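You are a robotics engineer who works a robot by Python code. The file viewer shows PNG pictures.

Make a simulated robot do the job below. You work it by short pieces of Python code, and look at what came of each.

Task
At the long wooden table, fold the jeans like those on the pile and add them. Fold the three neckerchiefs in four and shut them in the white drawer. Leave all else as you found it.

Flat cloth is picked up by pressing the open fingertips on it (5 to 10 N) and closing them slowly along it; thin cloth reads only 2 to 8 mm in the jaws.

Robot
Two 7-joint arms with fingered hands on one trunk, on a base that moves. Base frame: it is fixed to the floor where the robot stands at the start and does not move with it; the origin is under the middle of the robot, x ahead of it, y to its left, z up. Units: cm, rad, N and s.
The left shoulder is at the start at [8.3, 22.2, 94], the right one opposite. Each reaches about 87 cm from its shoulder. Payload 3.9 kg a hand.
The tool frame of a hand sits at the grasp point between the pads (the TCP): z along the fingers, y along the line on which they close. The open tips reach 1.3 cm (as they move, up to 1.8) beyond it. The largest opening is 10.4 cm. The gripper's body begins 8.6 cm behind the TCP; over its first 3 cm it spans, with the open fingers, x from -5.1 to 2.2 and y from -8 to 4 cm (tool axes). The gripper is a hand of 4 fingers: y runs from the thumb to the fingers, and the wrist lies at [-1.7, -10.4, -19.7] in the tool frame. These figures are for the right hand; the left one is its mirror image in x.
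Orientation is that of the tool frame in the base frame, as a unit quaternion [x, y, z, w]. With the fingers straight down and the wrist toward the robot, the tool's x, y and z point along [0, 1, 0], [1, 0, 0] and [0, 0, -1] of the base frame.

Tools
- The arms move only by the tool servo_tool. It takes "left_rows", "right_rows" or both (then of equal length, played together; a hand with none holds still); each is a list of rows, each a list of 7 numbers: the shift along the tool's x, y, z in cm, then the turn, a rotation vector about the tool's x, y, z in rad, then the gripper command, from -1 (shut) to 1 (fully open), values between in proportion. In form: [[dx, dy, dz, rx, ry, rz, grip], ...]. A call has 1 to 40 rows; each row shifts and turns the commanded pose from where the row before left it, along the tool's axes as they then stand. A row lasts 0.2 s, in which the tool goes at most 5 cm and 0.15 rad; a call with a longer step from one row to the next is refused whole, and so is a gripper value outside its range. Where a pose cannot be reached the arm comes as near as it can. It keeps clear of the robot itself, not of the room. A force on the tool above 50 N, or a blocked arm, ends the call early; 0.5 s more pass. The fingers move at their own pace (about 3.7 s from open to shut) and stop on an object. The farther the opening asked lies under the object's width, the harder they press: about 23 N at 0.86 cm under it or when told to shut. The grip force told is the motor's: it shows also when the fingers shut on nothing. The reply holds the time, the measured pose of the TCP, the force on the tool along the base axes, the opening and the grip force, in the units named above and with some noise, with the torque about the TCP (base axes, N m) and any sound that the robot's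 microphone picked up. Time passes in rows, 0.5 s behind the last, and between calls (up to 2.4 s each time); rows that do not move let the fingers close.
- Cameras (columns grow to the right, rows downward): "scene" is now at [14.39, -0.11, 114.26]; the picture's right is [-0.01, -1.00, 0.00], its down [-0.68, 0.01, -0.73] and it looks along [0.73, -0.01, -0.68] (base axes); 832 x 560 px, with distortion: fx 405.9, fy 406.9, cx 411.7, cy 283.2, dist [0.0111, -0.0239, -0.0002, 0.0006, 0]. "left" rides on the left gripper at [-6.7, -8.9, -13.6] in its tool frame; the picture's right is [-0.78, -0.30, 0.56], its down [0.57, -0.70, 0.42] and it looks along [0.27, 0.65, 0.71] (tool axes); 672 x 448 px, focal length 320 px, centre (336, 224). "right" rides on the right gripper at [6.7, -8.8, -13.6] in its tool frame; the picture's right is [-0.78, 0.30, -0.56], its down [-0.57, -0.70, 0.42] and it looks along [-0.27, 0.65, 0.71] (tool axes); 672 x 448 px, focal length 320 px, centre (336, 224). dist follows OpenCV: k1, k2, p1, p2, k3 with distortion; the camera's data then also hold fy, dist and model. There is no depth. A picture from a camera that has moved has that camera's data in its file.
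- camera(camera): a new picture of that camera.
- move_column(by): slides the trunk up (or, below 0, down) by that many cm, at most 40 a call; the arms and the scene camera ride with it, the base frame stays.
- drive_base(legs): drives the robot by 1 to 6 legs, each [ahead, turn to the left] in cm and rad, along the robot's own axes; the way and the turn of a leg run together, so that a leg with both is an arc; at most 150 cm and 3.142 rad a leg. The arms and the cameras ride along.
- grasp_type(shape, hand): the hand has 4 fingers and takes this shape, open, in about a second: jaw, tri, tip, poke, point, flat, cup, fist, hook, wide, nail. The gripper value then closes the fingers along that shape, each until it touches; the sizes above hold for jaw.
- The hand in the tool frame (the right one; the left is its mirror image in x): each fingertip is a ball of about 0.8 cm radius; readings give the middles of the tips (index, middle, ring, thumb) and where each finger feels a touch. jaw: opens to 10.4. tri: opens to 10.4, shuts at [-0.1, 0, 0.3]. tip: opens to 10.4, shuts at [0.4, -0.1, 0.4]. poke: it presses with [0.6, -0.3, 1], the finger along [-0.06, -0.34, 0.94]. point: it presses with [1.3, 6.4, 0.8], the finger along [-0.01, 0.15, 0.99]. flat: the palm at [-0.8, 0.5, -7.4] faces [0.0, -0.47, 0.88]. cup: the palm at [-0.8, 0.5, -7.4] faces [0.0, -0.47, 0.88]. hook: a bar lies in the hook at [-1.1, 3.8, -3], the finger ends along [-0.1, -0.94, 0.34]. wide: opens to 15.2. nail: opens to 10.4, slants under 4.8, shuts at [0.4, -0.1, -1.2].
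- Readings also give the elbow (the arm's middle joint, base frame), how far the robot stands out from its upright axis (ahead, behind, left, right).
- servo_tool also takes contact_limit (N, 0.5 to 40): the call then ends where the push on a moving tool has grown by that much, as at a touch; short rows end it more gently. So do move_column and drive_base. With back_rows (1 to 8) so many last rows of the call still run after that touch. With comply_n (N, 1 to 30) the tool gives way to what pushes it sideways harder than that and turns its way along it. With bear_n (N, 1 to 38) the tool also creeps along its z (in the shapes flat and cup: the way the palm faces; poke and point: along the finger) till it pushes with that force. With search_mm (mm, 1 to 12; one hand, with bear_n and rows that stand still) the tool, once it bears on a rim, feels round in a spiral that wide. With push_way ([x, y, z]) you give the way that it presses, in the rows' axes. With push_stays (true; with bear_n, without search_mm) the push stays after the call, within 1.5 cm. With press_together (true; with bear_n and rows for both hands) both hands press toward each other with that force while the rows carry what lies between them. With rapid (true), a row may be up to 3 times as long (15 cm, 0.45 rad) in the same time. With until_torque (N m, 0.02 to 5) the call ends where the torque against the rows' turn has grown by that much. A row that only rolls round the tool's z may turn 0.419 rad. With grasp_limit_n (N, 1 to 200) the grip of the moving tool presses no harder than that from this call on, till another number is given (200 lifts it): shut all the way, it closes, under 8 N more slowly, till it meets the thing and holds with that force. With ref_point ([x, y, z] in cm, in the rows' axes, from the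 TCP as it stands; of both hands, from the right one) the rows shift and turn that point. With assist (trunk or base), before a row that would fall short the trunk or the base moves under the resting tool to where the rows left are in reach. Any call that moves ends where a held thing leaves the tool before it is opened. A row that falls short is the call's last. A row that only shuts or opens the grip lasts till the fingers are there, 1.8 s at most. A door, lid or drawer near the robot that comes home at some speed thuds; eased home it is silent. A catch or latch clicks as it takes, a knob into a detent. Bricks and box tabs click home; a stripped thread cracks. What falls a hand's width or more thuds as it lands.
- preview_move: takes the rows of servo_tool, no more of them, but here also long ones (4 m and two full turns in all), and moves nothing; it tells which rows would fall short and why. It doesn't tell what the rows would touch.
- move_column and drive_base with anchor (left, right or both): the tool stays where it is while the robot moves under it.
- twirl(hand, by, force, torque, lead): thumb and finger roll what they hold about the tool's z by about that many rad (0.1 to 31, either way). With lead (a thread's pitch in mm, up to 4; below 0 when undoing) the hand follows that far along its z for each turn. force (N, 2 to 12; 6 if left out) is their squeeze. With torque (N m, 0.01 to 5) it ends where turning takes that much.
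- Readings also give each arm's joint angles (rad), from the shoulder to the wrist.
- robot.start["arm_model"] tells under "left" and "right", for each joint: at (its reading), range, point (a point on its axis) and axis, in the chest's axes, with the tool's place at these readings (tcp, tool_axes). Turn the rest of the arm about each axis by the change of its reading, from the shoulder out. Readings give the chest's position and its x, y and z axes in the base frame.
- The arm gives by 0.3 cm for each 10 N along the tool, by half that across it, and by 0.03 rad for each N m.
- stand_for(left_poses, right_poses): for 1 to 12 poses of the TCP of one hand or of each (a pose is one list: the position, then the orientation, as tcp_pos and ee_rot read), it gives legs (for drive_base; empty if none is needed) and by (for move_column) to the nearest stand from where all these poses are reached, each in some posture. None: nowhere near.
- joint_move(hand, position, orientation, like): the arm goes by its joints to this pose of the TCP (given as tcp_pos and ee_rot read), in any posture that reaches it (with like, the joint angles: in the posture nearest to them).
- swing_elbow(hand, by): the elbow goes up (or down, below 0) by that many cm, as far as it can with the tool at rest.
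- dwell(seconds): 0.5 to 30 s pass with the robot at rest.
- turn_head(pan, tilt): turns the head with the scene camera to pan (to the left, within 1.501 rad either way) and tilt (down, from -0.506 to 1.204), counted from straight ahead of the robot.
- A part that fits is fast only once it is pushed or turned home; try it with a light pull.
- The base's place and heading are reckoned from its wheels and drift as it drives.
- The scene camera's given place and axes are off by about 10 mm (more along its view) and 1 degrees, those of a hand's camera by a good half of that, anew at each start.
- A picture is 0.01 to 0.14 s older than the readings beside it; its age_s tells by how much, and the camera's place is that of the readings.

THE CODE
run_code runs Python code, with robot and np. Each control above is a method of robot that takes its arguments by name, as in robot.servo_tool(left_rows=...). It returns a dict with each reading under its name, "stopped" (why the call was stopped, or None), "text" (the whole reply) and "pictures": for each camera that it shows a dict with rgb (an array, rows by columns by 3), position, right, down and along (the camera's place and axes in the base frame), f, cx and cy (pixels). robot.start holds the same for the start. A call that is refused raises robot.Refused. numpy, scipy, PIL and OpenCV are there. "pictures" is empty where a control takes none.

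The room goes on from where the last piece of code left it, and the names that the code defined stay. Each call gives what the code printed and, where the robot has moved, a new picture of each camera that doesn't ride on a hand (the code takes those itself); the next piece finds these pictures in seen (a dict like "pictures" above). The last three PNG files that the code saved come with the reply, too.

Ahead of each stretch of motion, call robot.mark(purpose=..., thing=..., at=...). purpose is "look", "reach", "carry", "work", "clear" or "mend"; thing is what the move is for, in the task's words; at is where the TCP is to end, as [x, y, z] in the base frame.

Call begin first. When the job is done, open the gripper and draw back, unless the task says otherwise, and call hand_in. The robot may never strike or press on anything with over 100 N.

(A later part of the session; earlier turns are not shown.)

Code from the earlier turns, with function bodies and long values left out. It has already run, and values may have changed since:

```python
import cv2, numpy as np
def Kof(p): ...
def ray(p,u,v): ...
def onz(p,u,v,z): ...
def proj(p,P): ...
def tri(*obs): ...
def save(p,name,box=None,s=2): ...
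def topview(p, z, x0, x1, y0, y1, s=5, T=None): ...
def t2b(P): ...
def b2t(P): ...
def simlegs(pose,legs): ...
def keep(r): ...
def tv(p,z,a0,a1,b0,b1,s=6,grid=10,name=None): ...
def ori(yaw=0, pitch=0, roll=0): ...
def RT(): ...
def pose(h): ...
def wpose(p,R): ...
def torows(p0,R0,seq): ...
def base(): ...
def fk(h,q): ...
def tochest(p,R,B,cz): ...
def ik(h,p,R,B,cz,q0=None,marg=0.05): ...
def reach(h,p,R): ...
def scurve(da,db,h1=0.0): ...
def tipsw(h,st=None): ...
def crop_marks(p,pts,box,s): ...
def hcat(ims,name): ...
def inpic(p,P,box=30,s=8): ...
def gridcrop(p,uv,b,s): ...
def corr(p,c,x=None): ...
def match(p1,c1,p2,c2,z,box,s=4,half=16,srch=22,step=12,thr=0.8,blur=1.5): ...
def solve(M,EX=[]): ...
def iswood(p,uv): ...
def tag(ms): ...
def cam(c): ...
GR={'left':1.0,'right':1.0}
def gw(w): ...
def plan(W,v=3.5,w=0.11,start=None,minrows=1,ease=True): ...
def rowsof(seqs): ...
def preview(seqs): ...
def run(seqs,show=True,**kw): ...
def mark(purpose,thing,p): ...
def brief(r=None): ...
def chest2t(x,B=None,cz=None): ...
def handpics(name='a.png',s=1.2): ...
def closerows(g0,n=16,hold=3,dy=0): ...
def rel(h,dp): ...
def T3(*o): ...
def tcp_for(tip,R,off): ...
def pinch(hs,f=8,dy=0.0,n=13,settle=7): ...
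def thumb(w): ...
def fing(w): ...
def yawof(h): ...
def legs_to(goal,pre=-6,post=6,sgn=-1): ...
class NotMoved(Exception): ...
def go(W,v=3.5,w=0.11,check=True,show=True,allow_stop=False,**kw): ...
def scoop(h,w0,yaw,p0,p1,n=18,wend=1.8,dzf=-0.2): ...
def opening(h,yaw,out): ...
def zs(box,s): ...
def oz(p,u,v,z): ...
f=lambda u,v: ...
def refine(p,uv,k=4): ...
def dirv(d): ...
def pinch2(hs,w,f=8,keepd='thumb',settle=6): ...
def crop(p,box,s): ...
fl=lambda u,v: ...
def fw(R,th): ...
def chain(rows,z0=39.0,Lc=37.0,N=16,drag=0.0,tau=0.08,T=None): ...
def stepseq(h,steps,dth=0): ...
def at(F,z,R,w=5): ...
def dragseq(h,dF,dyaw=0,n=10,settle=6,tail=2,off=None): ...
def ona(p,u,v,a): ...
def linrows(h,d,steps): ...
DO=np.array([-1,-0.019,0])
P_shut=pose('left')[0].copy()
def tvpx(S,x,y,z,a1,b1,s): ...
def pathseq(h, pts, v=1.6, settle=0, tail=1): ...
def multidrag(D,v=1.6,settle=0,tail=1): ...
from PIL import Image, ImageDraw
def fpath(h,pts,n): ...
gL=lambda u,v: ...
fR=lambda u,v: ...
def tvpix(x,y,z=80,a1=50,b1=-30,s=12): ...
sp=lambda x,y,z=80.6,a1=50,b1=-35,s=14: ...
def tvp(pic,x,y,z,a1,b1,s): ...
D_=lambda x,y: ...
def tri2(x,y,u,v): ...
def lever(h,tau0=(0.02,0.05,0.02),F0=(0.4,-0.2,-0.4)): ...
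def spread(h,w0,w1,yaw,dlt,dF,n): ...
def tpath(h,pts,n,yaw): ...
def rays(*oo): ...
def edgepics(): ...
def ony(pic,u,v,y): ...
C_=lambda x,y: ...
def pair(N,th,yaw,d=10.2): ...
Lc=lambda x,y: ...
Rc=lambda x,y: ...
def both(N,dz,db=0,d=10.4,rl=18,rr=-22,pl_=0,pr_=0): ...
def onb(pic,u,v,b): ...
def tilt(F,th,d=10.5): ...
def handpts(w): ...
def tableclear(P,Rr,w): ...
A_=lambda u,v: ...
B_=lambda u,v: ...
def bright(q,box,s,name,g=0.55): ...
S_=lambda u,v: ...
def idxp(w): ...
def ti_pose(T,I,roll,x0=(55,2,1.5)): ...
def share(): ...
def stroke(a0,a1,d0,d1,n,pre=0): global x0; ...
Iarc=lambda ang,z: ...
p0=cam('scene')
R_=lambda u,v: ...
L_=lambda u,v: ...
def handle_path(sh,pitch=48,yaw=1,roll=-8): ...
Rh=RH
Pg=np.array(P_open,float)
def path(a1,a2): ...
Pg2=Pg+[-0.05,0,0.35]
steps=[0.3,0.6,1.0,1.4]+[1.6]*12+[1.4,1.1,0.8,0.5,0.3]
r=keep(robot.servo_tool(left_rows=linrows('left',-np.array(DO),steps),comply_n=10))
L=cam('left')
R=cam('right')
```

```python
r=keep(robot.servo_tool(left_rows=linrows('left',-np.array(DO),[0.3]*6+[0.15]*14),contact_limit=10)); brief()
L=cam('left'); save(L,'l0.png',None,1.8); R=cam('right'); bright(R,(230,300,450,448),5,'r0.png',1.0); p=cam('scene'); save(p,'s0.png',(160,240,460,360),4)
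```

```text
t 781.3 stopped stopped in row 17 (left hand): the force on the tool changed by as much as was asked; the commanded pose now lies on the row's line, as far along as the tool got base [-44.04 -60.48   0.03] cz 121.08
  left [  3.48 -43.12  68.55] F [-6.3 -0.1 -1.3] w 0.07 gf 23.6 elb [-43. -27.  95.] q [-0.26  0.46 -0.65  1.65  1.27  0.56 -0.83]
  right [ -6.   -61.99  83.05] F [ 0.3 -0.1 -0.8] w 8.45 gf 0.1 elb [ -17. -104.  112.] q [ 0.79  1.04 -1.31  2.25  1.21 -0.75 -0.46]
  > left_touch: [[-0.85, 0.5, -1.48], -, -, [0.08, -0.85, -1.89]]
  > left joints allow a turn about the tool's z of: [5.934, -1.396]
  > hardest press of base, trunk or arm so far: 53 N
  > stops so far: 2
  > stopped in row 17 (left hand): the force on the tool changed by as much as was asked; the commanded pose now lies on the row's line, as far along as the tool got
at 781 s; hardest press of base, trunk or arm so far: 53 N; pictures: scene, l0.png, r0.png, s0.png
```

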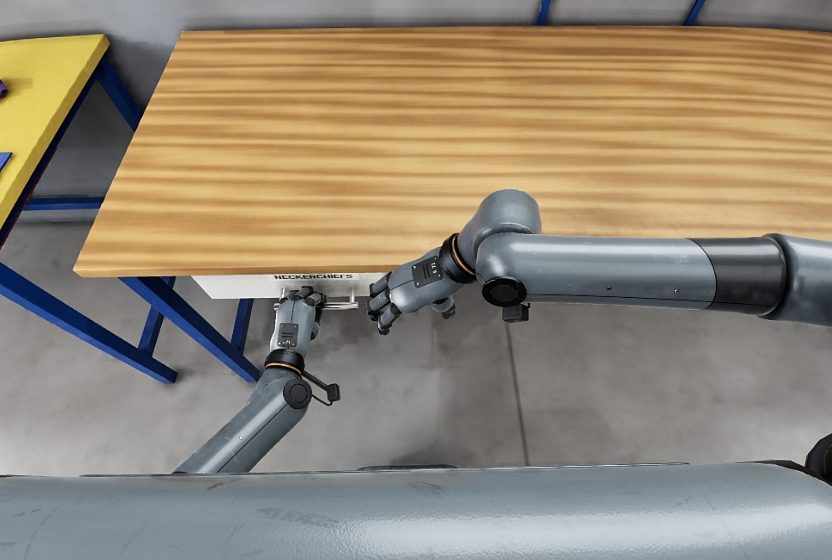

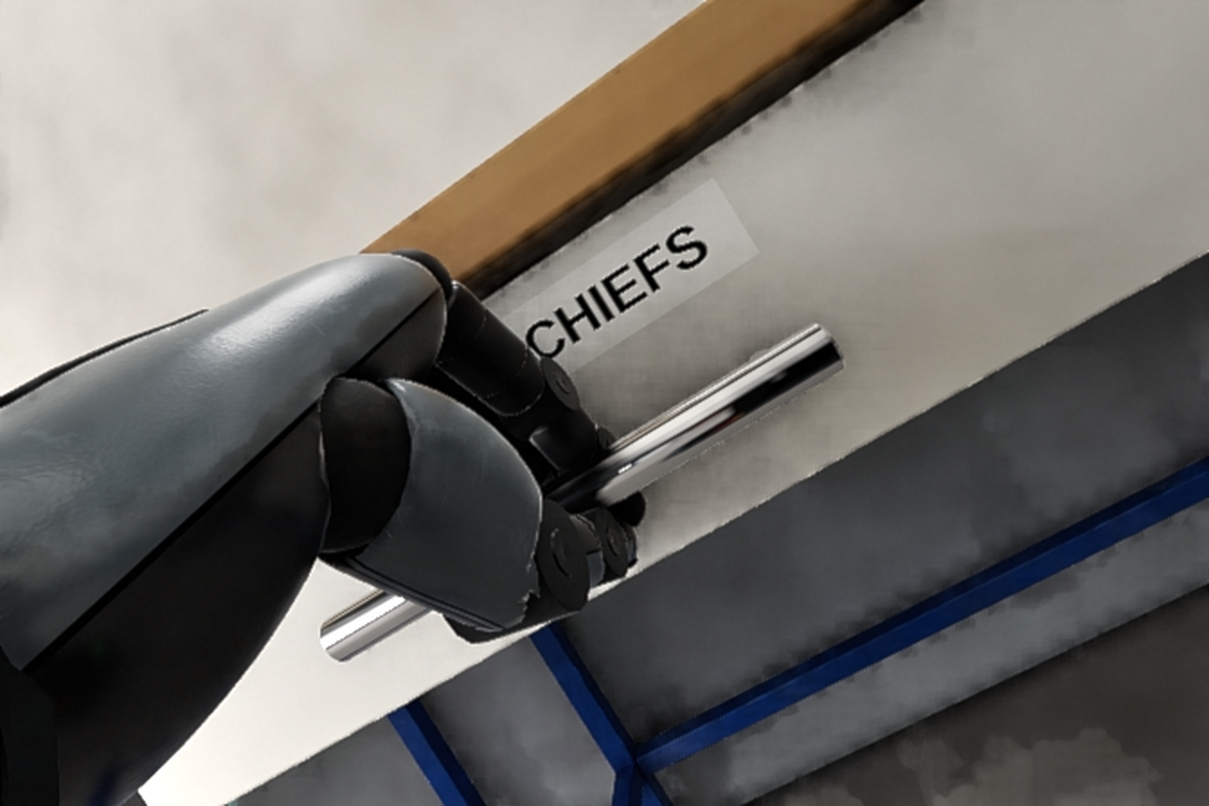

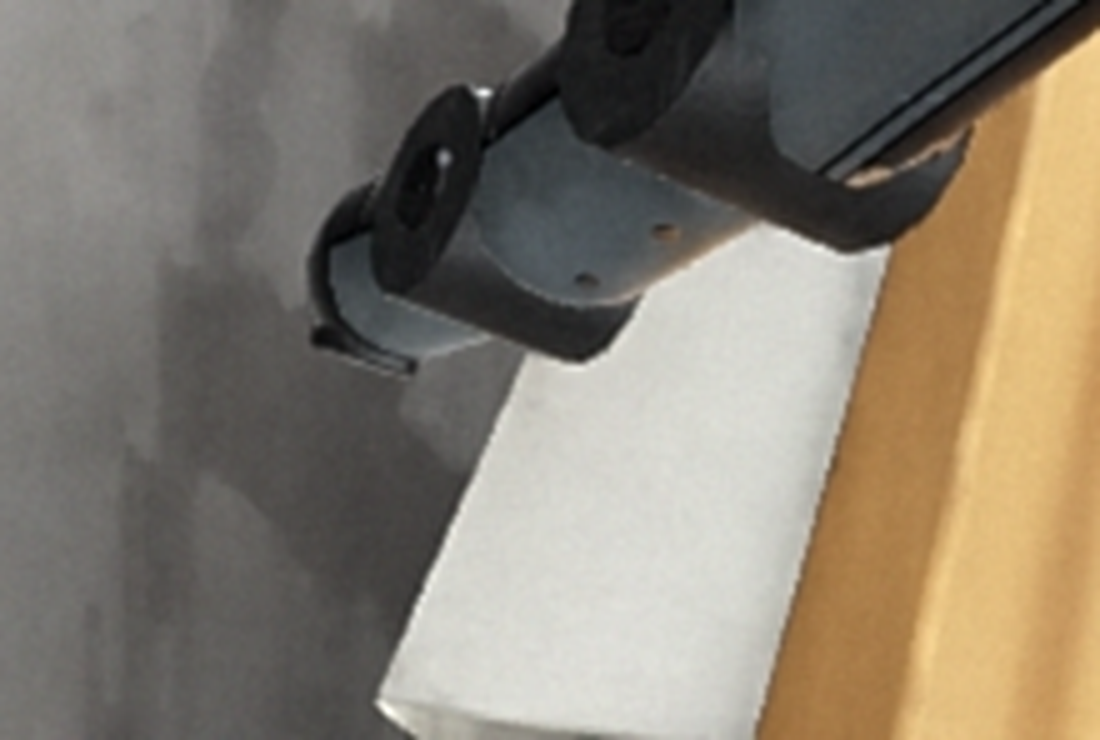

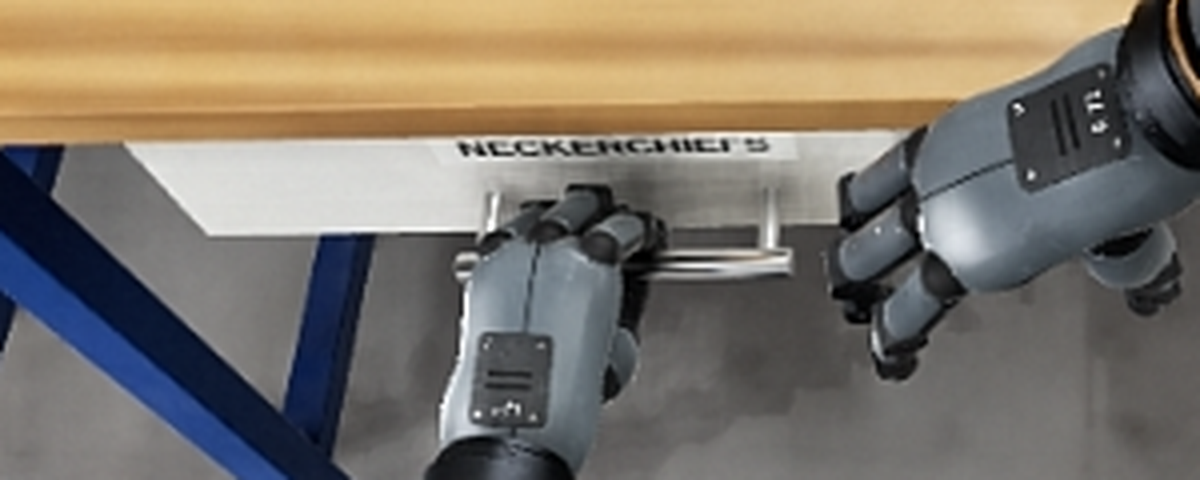

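```python
hcat([Image.fromarray(p0['rgb']).crop((320,425,380,485)).resize((720,720),Image.LANCZOS),Image.fromarray(p['rgb']).crop((328,275,388,335)).resize((720,720),Image.LANCZOS)],'s0.png')
print('bar end open',oz(p0,349.5,466,70.1).round(2),'now',oz(p,358.2,305.5,70.1).round(2))
print('panel corner open',oz(p0,175,445.5,66.3).round(2),'now',oz(p,211.8,299,66.3).round(2))
Pl,Rl=pose('left'); print('bar by touch',(Pl+Rl.apply([0,-0.15,-1.7])).round(2))
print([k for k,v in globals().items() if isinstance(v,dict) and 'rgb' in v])
```

```text
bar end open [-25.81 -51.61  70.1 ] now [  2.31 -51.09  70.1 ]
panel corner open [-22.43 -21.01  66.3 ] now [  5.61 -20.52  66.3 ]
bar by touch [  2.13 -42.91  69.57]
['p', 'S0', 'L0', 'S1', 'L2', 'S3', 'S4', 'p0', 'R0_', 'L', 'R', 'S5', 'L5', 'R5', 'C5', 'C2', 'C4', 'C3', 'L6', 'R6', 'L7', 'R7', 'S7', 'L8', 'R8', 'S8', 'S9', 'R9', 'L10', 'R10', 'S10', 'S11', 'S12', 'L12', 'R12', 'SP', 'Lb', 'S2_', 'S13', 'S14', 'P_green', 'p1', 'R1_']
at 781 s; hardest press of base, trunk or arm so far: 53 N; pictures: s0.png
```

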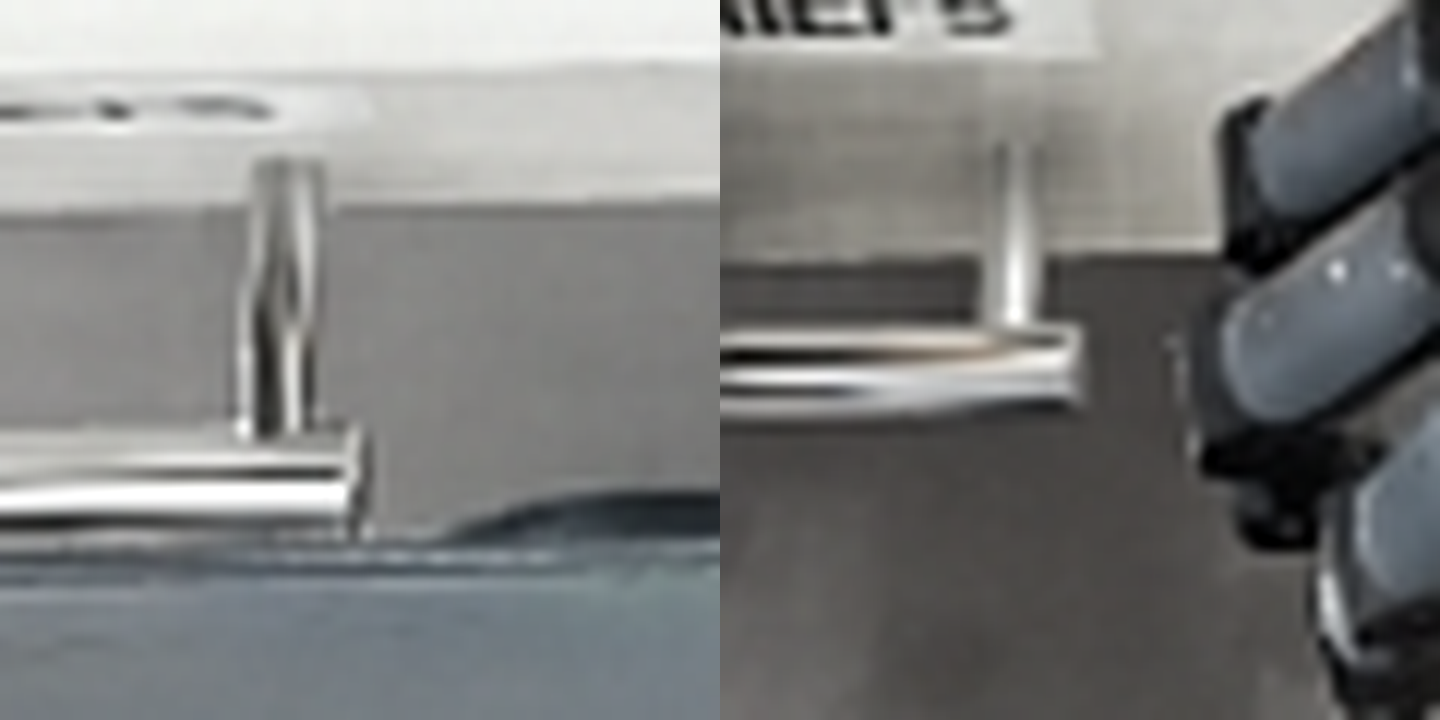

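```python
Pl,Rl=pose('left'); z_=Rl.apply([0,0,1])
mark('clear','white drawer',Pl-8*z_)
s=[(Pl-z_*b_,Rl,gw(w)) for b_,w in[(0.0,0.8),(0.05,1.4),(0.15,2.0),(0.3,2.6),(0.5,3.2),(0.7,3.5),(0.9,3.6),(1.2,3.6)]]
r=run({'left':s},show=False); print(r['stopped'],r['left_gripper_width'],RT().inv().apply(r['left_contact_force']).round(1))
if r['left_gripper_width']<2.8: raise NotMoved('not open')
Pr,Rr=pose('right')
r=go({'left':[(Pl-4.5*z_,Rl,gw(4.5)),(Pl-13*z_,Rl,1.0)],'right':[(Pr,Rr,gw(9)),(Pr,Rr,1.0)]},1.6,0.08)
p=cam('scene'); save(p,'s0.png',(160,240,460,360),4); L=cam('left'); save(L,'l0.png',None,1.6)
```

```text
None 3.67 [-5.1 -0.6 -1.7]
t 788.1 stopped None base [-44.06 -60.48   0.03] cz 121.09
  left [ -5.77 -41.49  77.36] F [-0.7 -0.7  0. ] w 9.97 gf 0.0 elb [-54. -25. 101.] q [-0.66  0.61 -0.53  2.14  1.32  0.48 -0.99]
  right [ -6.   -61.99  83.05] F [ 0.1 -0.3 -0.8] w 10.05 gf 0.1 elb [ -17. -104.  112.] q [ 0.79  1.04 -1.31  2.25  1.21 -0.75 -0.45]
  > left joints allow a turn about the tool's z of: [5.76, -1.396]
  > right joints allow a turn about the tool's z of: [2.793, -3.84]
  > hardest press of base, trunk or arm so far: 53 N
  > stops so far: 2
at 788 s; hardest press of base, trunk or arm so far: 53 N; pictures: scene, s0.png, l0.png
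```

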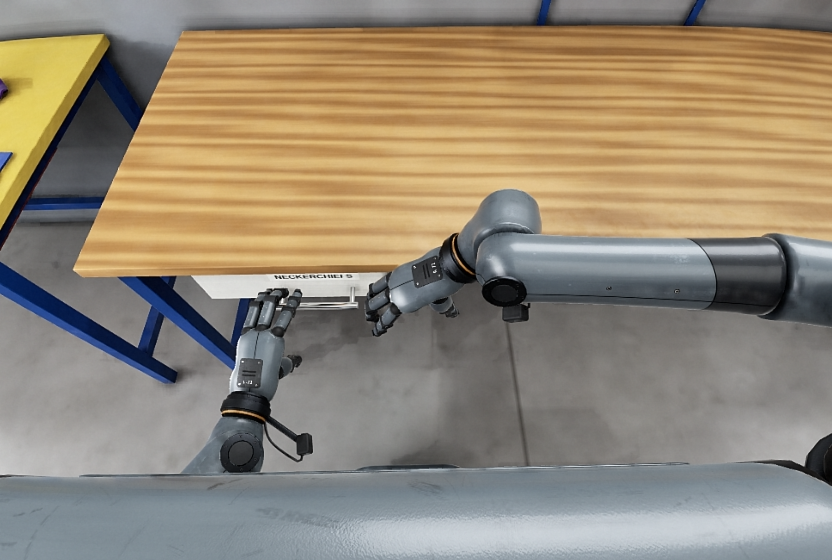

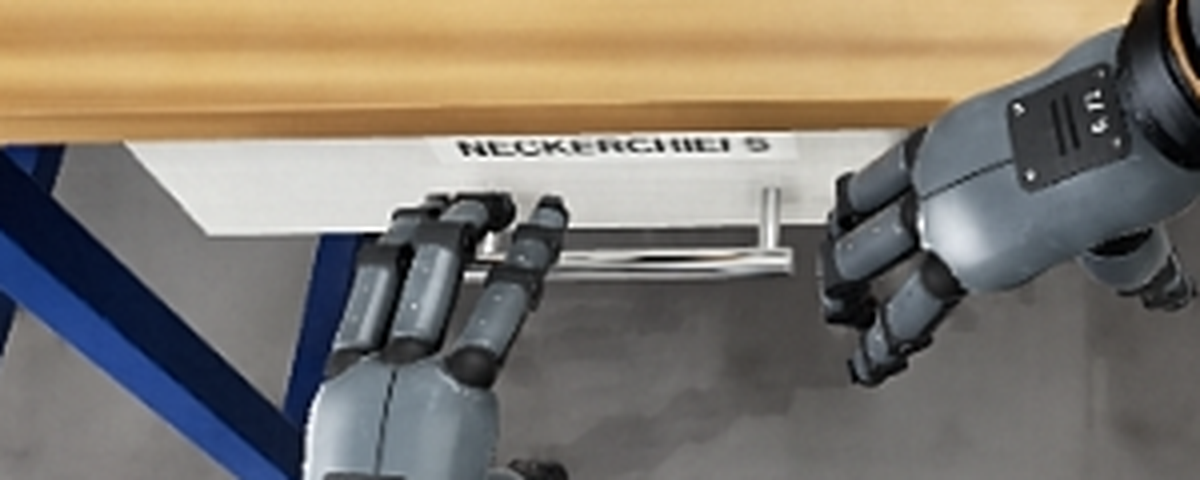

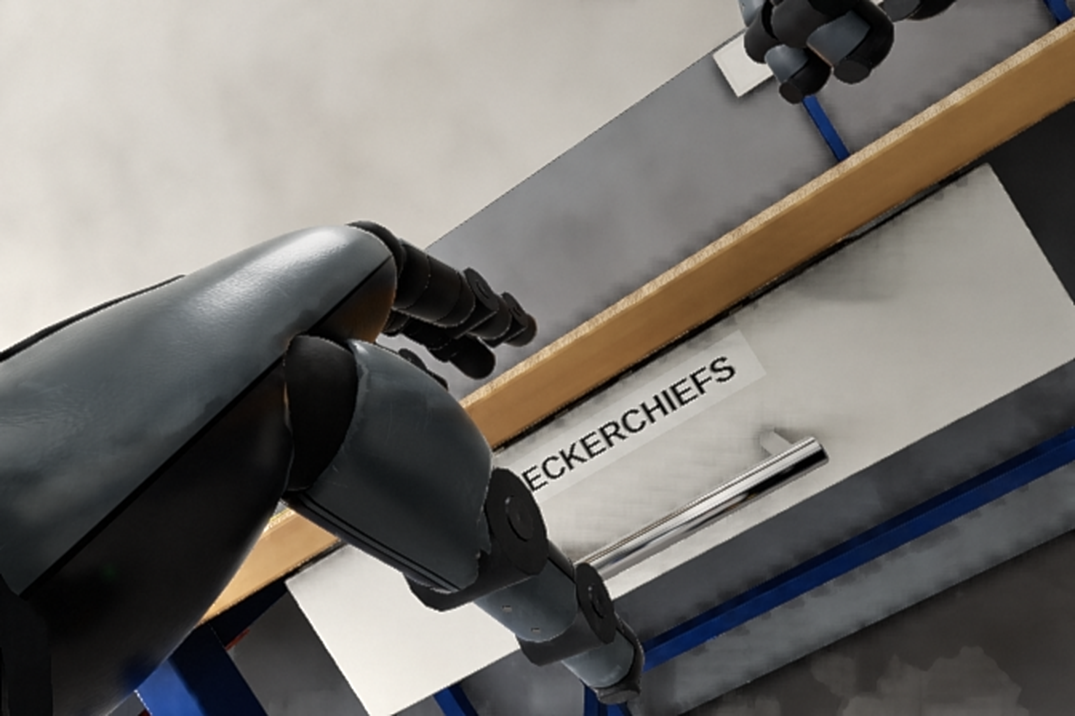

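```python
Pl,_=pose('left'); mark('clear','long wooden table',Pl+[-18,0,0])
r=keep(robot.drive_base(legs=[[-18,0]])); print(r['stopped'],base())
mark('look','jeans',pose('right')[0])
r=keep(robot.turn_head(pan=-0.6,tilt=0.6))
p=cam('scene'); save(p,'s0.png',None,2)
```

```text
None [-62.06 -61.34   0.03]
at 791 s; hardest press of base, trunk or arm so far: 53 N; pictures: scene, s0.png
```

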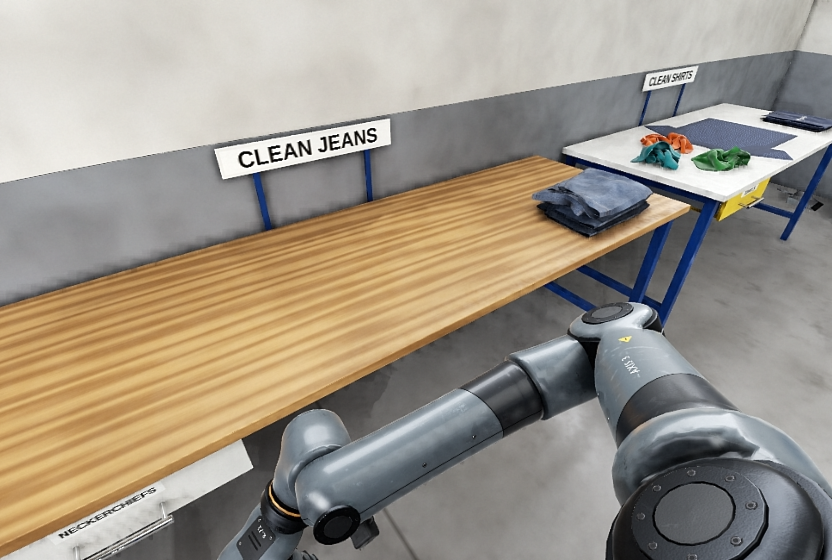

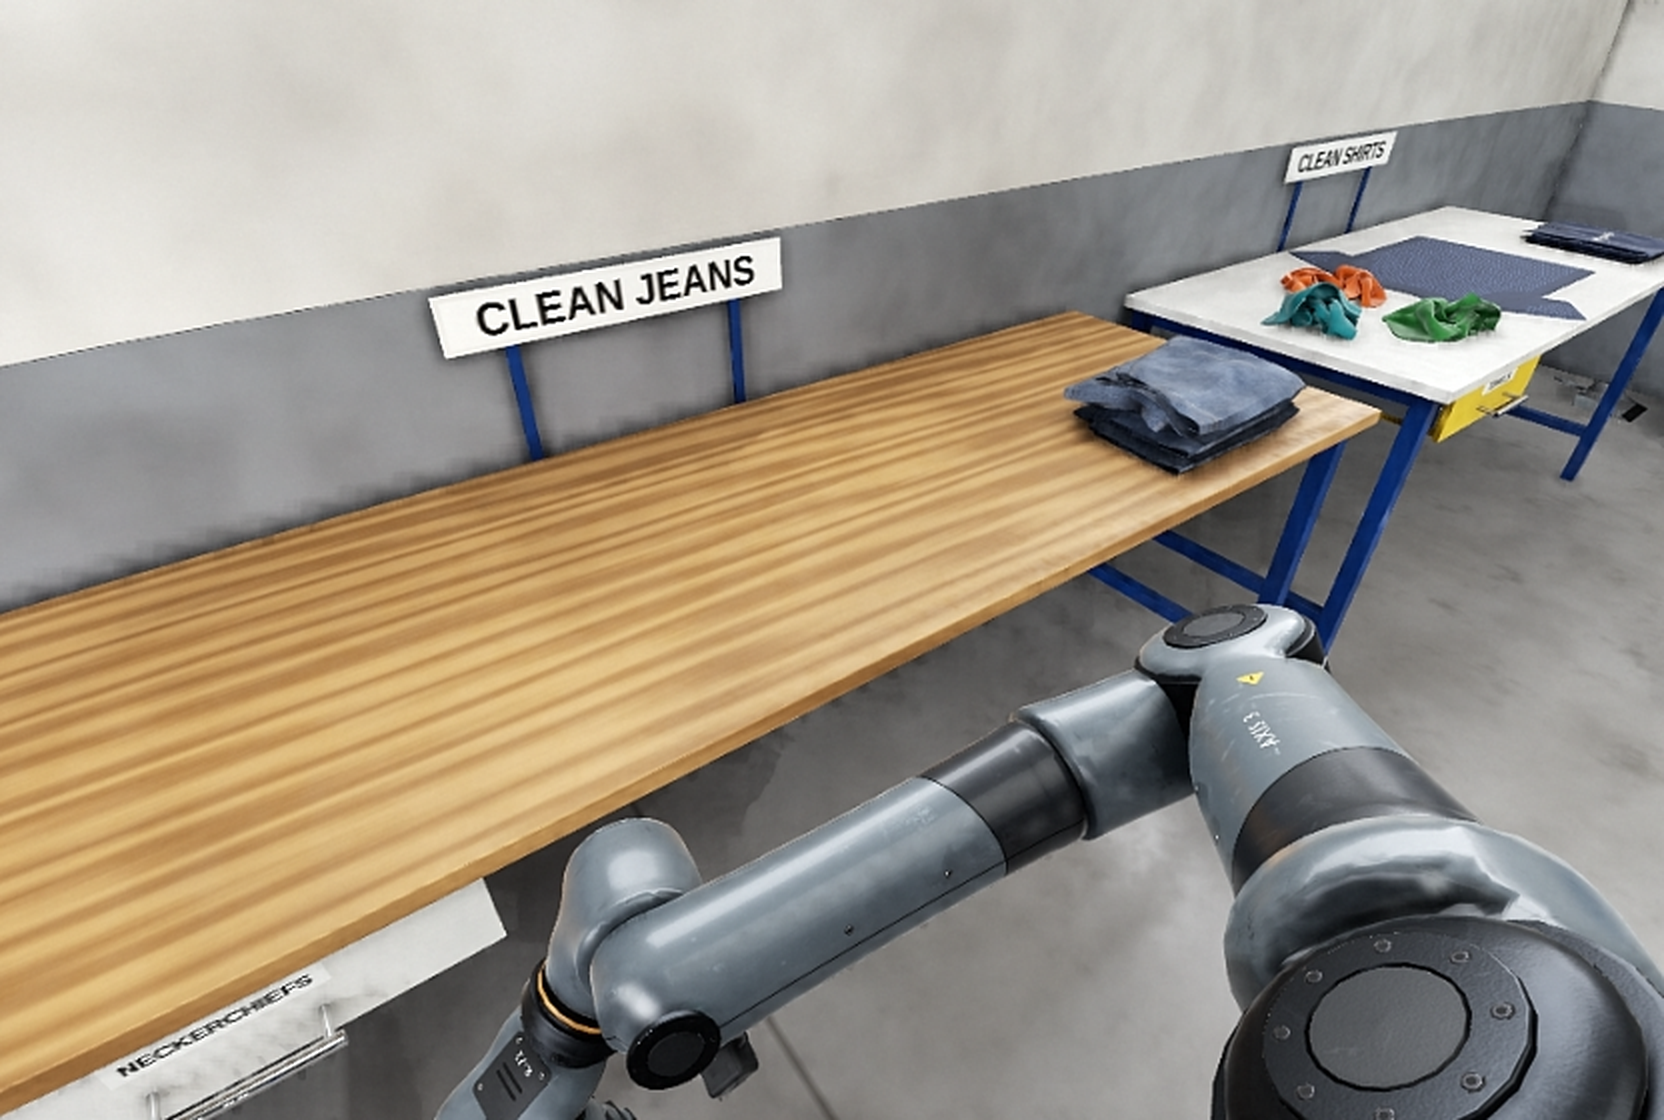

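Request:
hand_in()

```text
Handed in.
```

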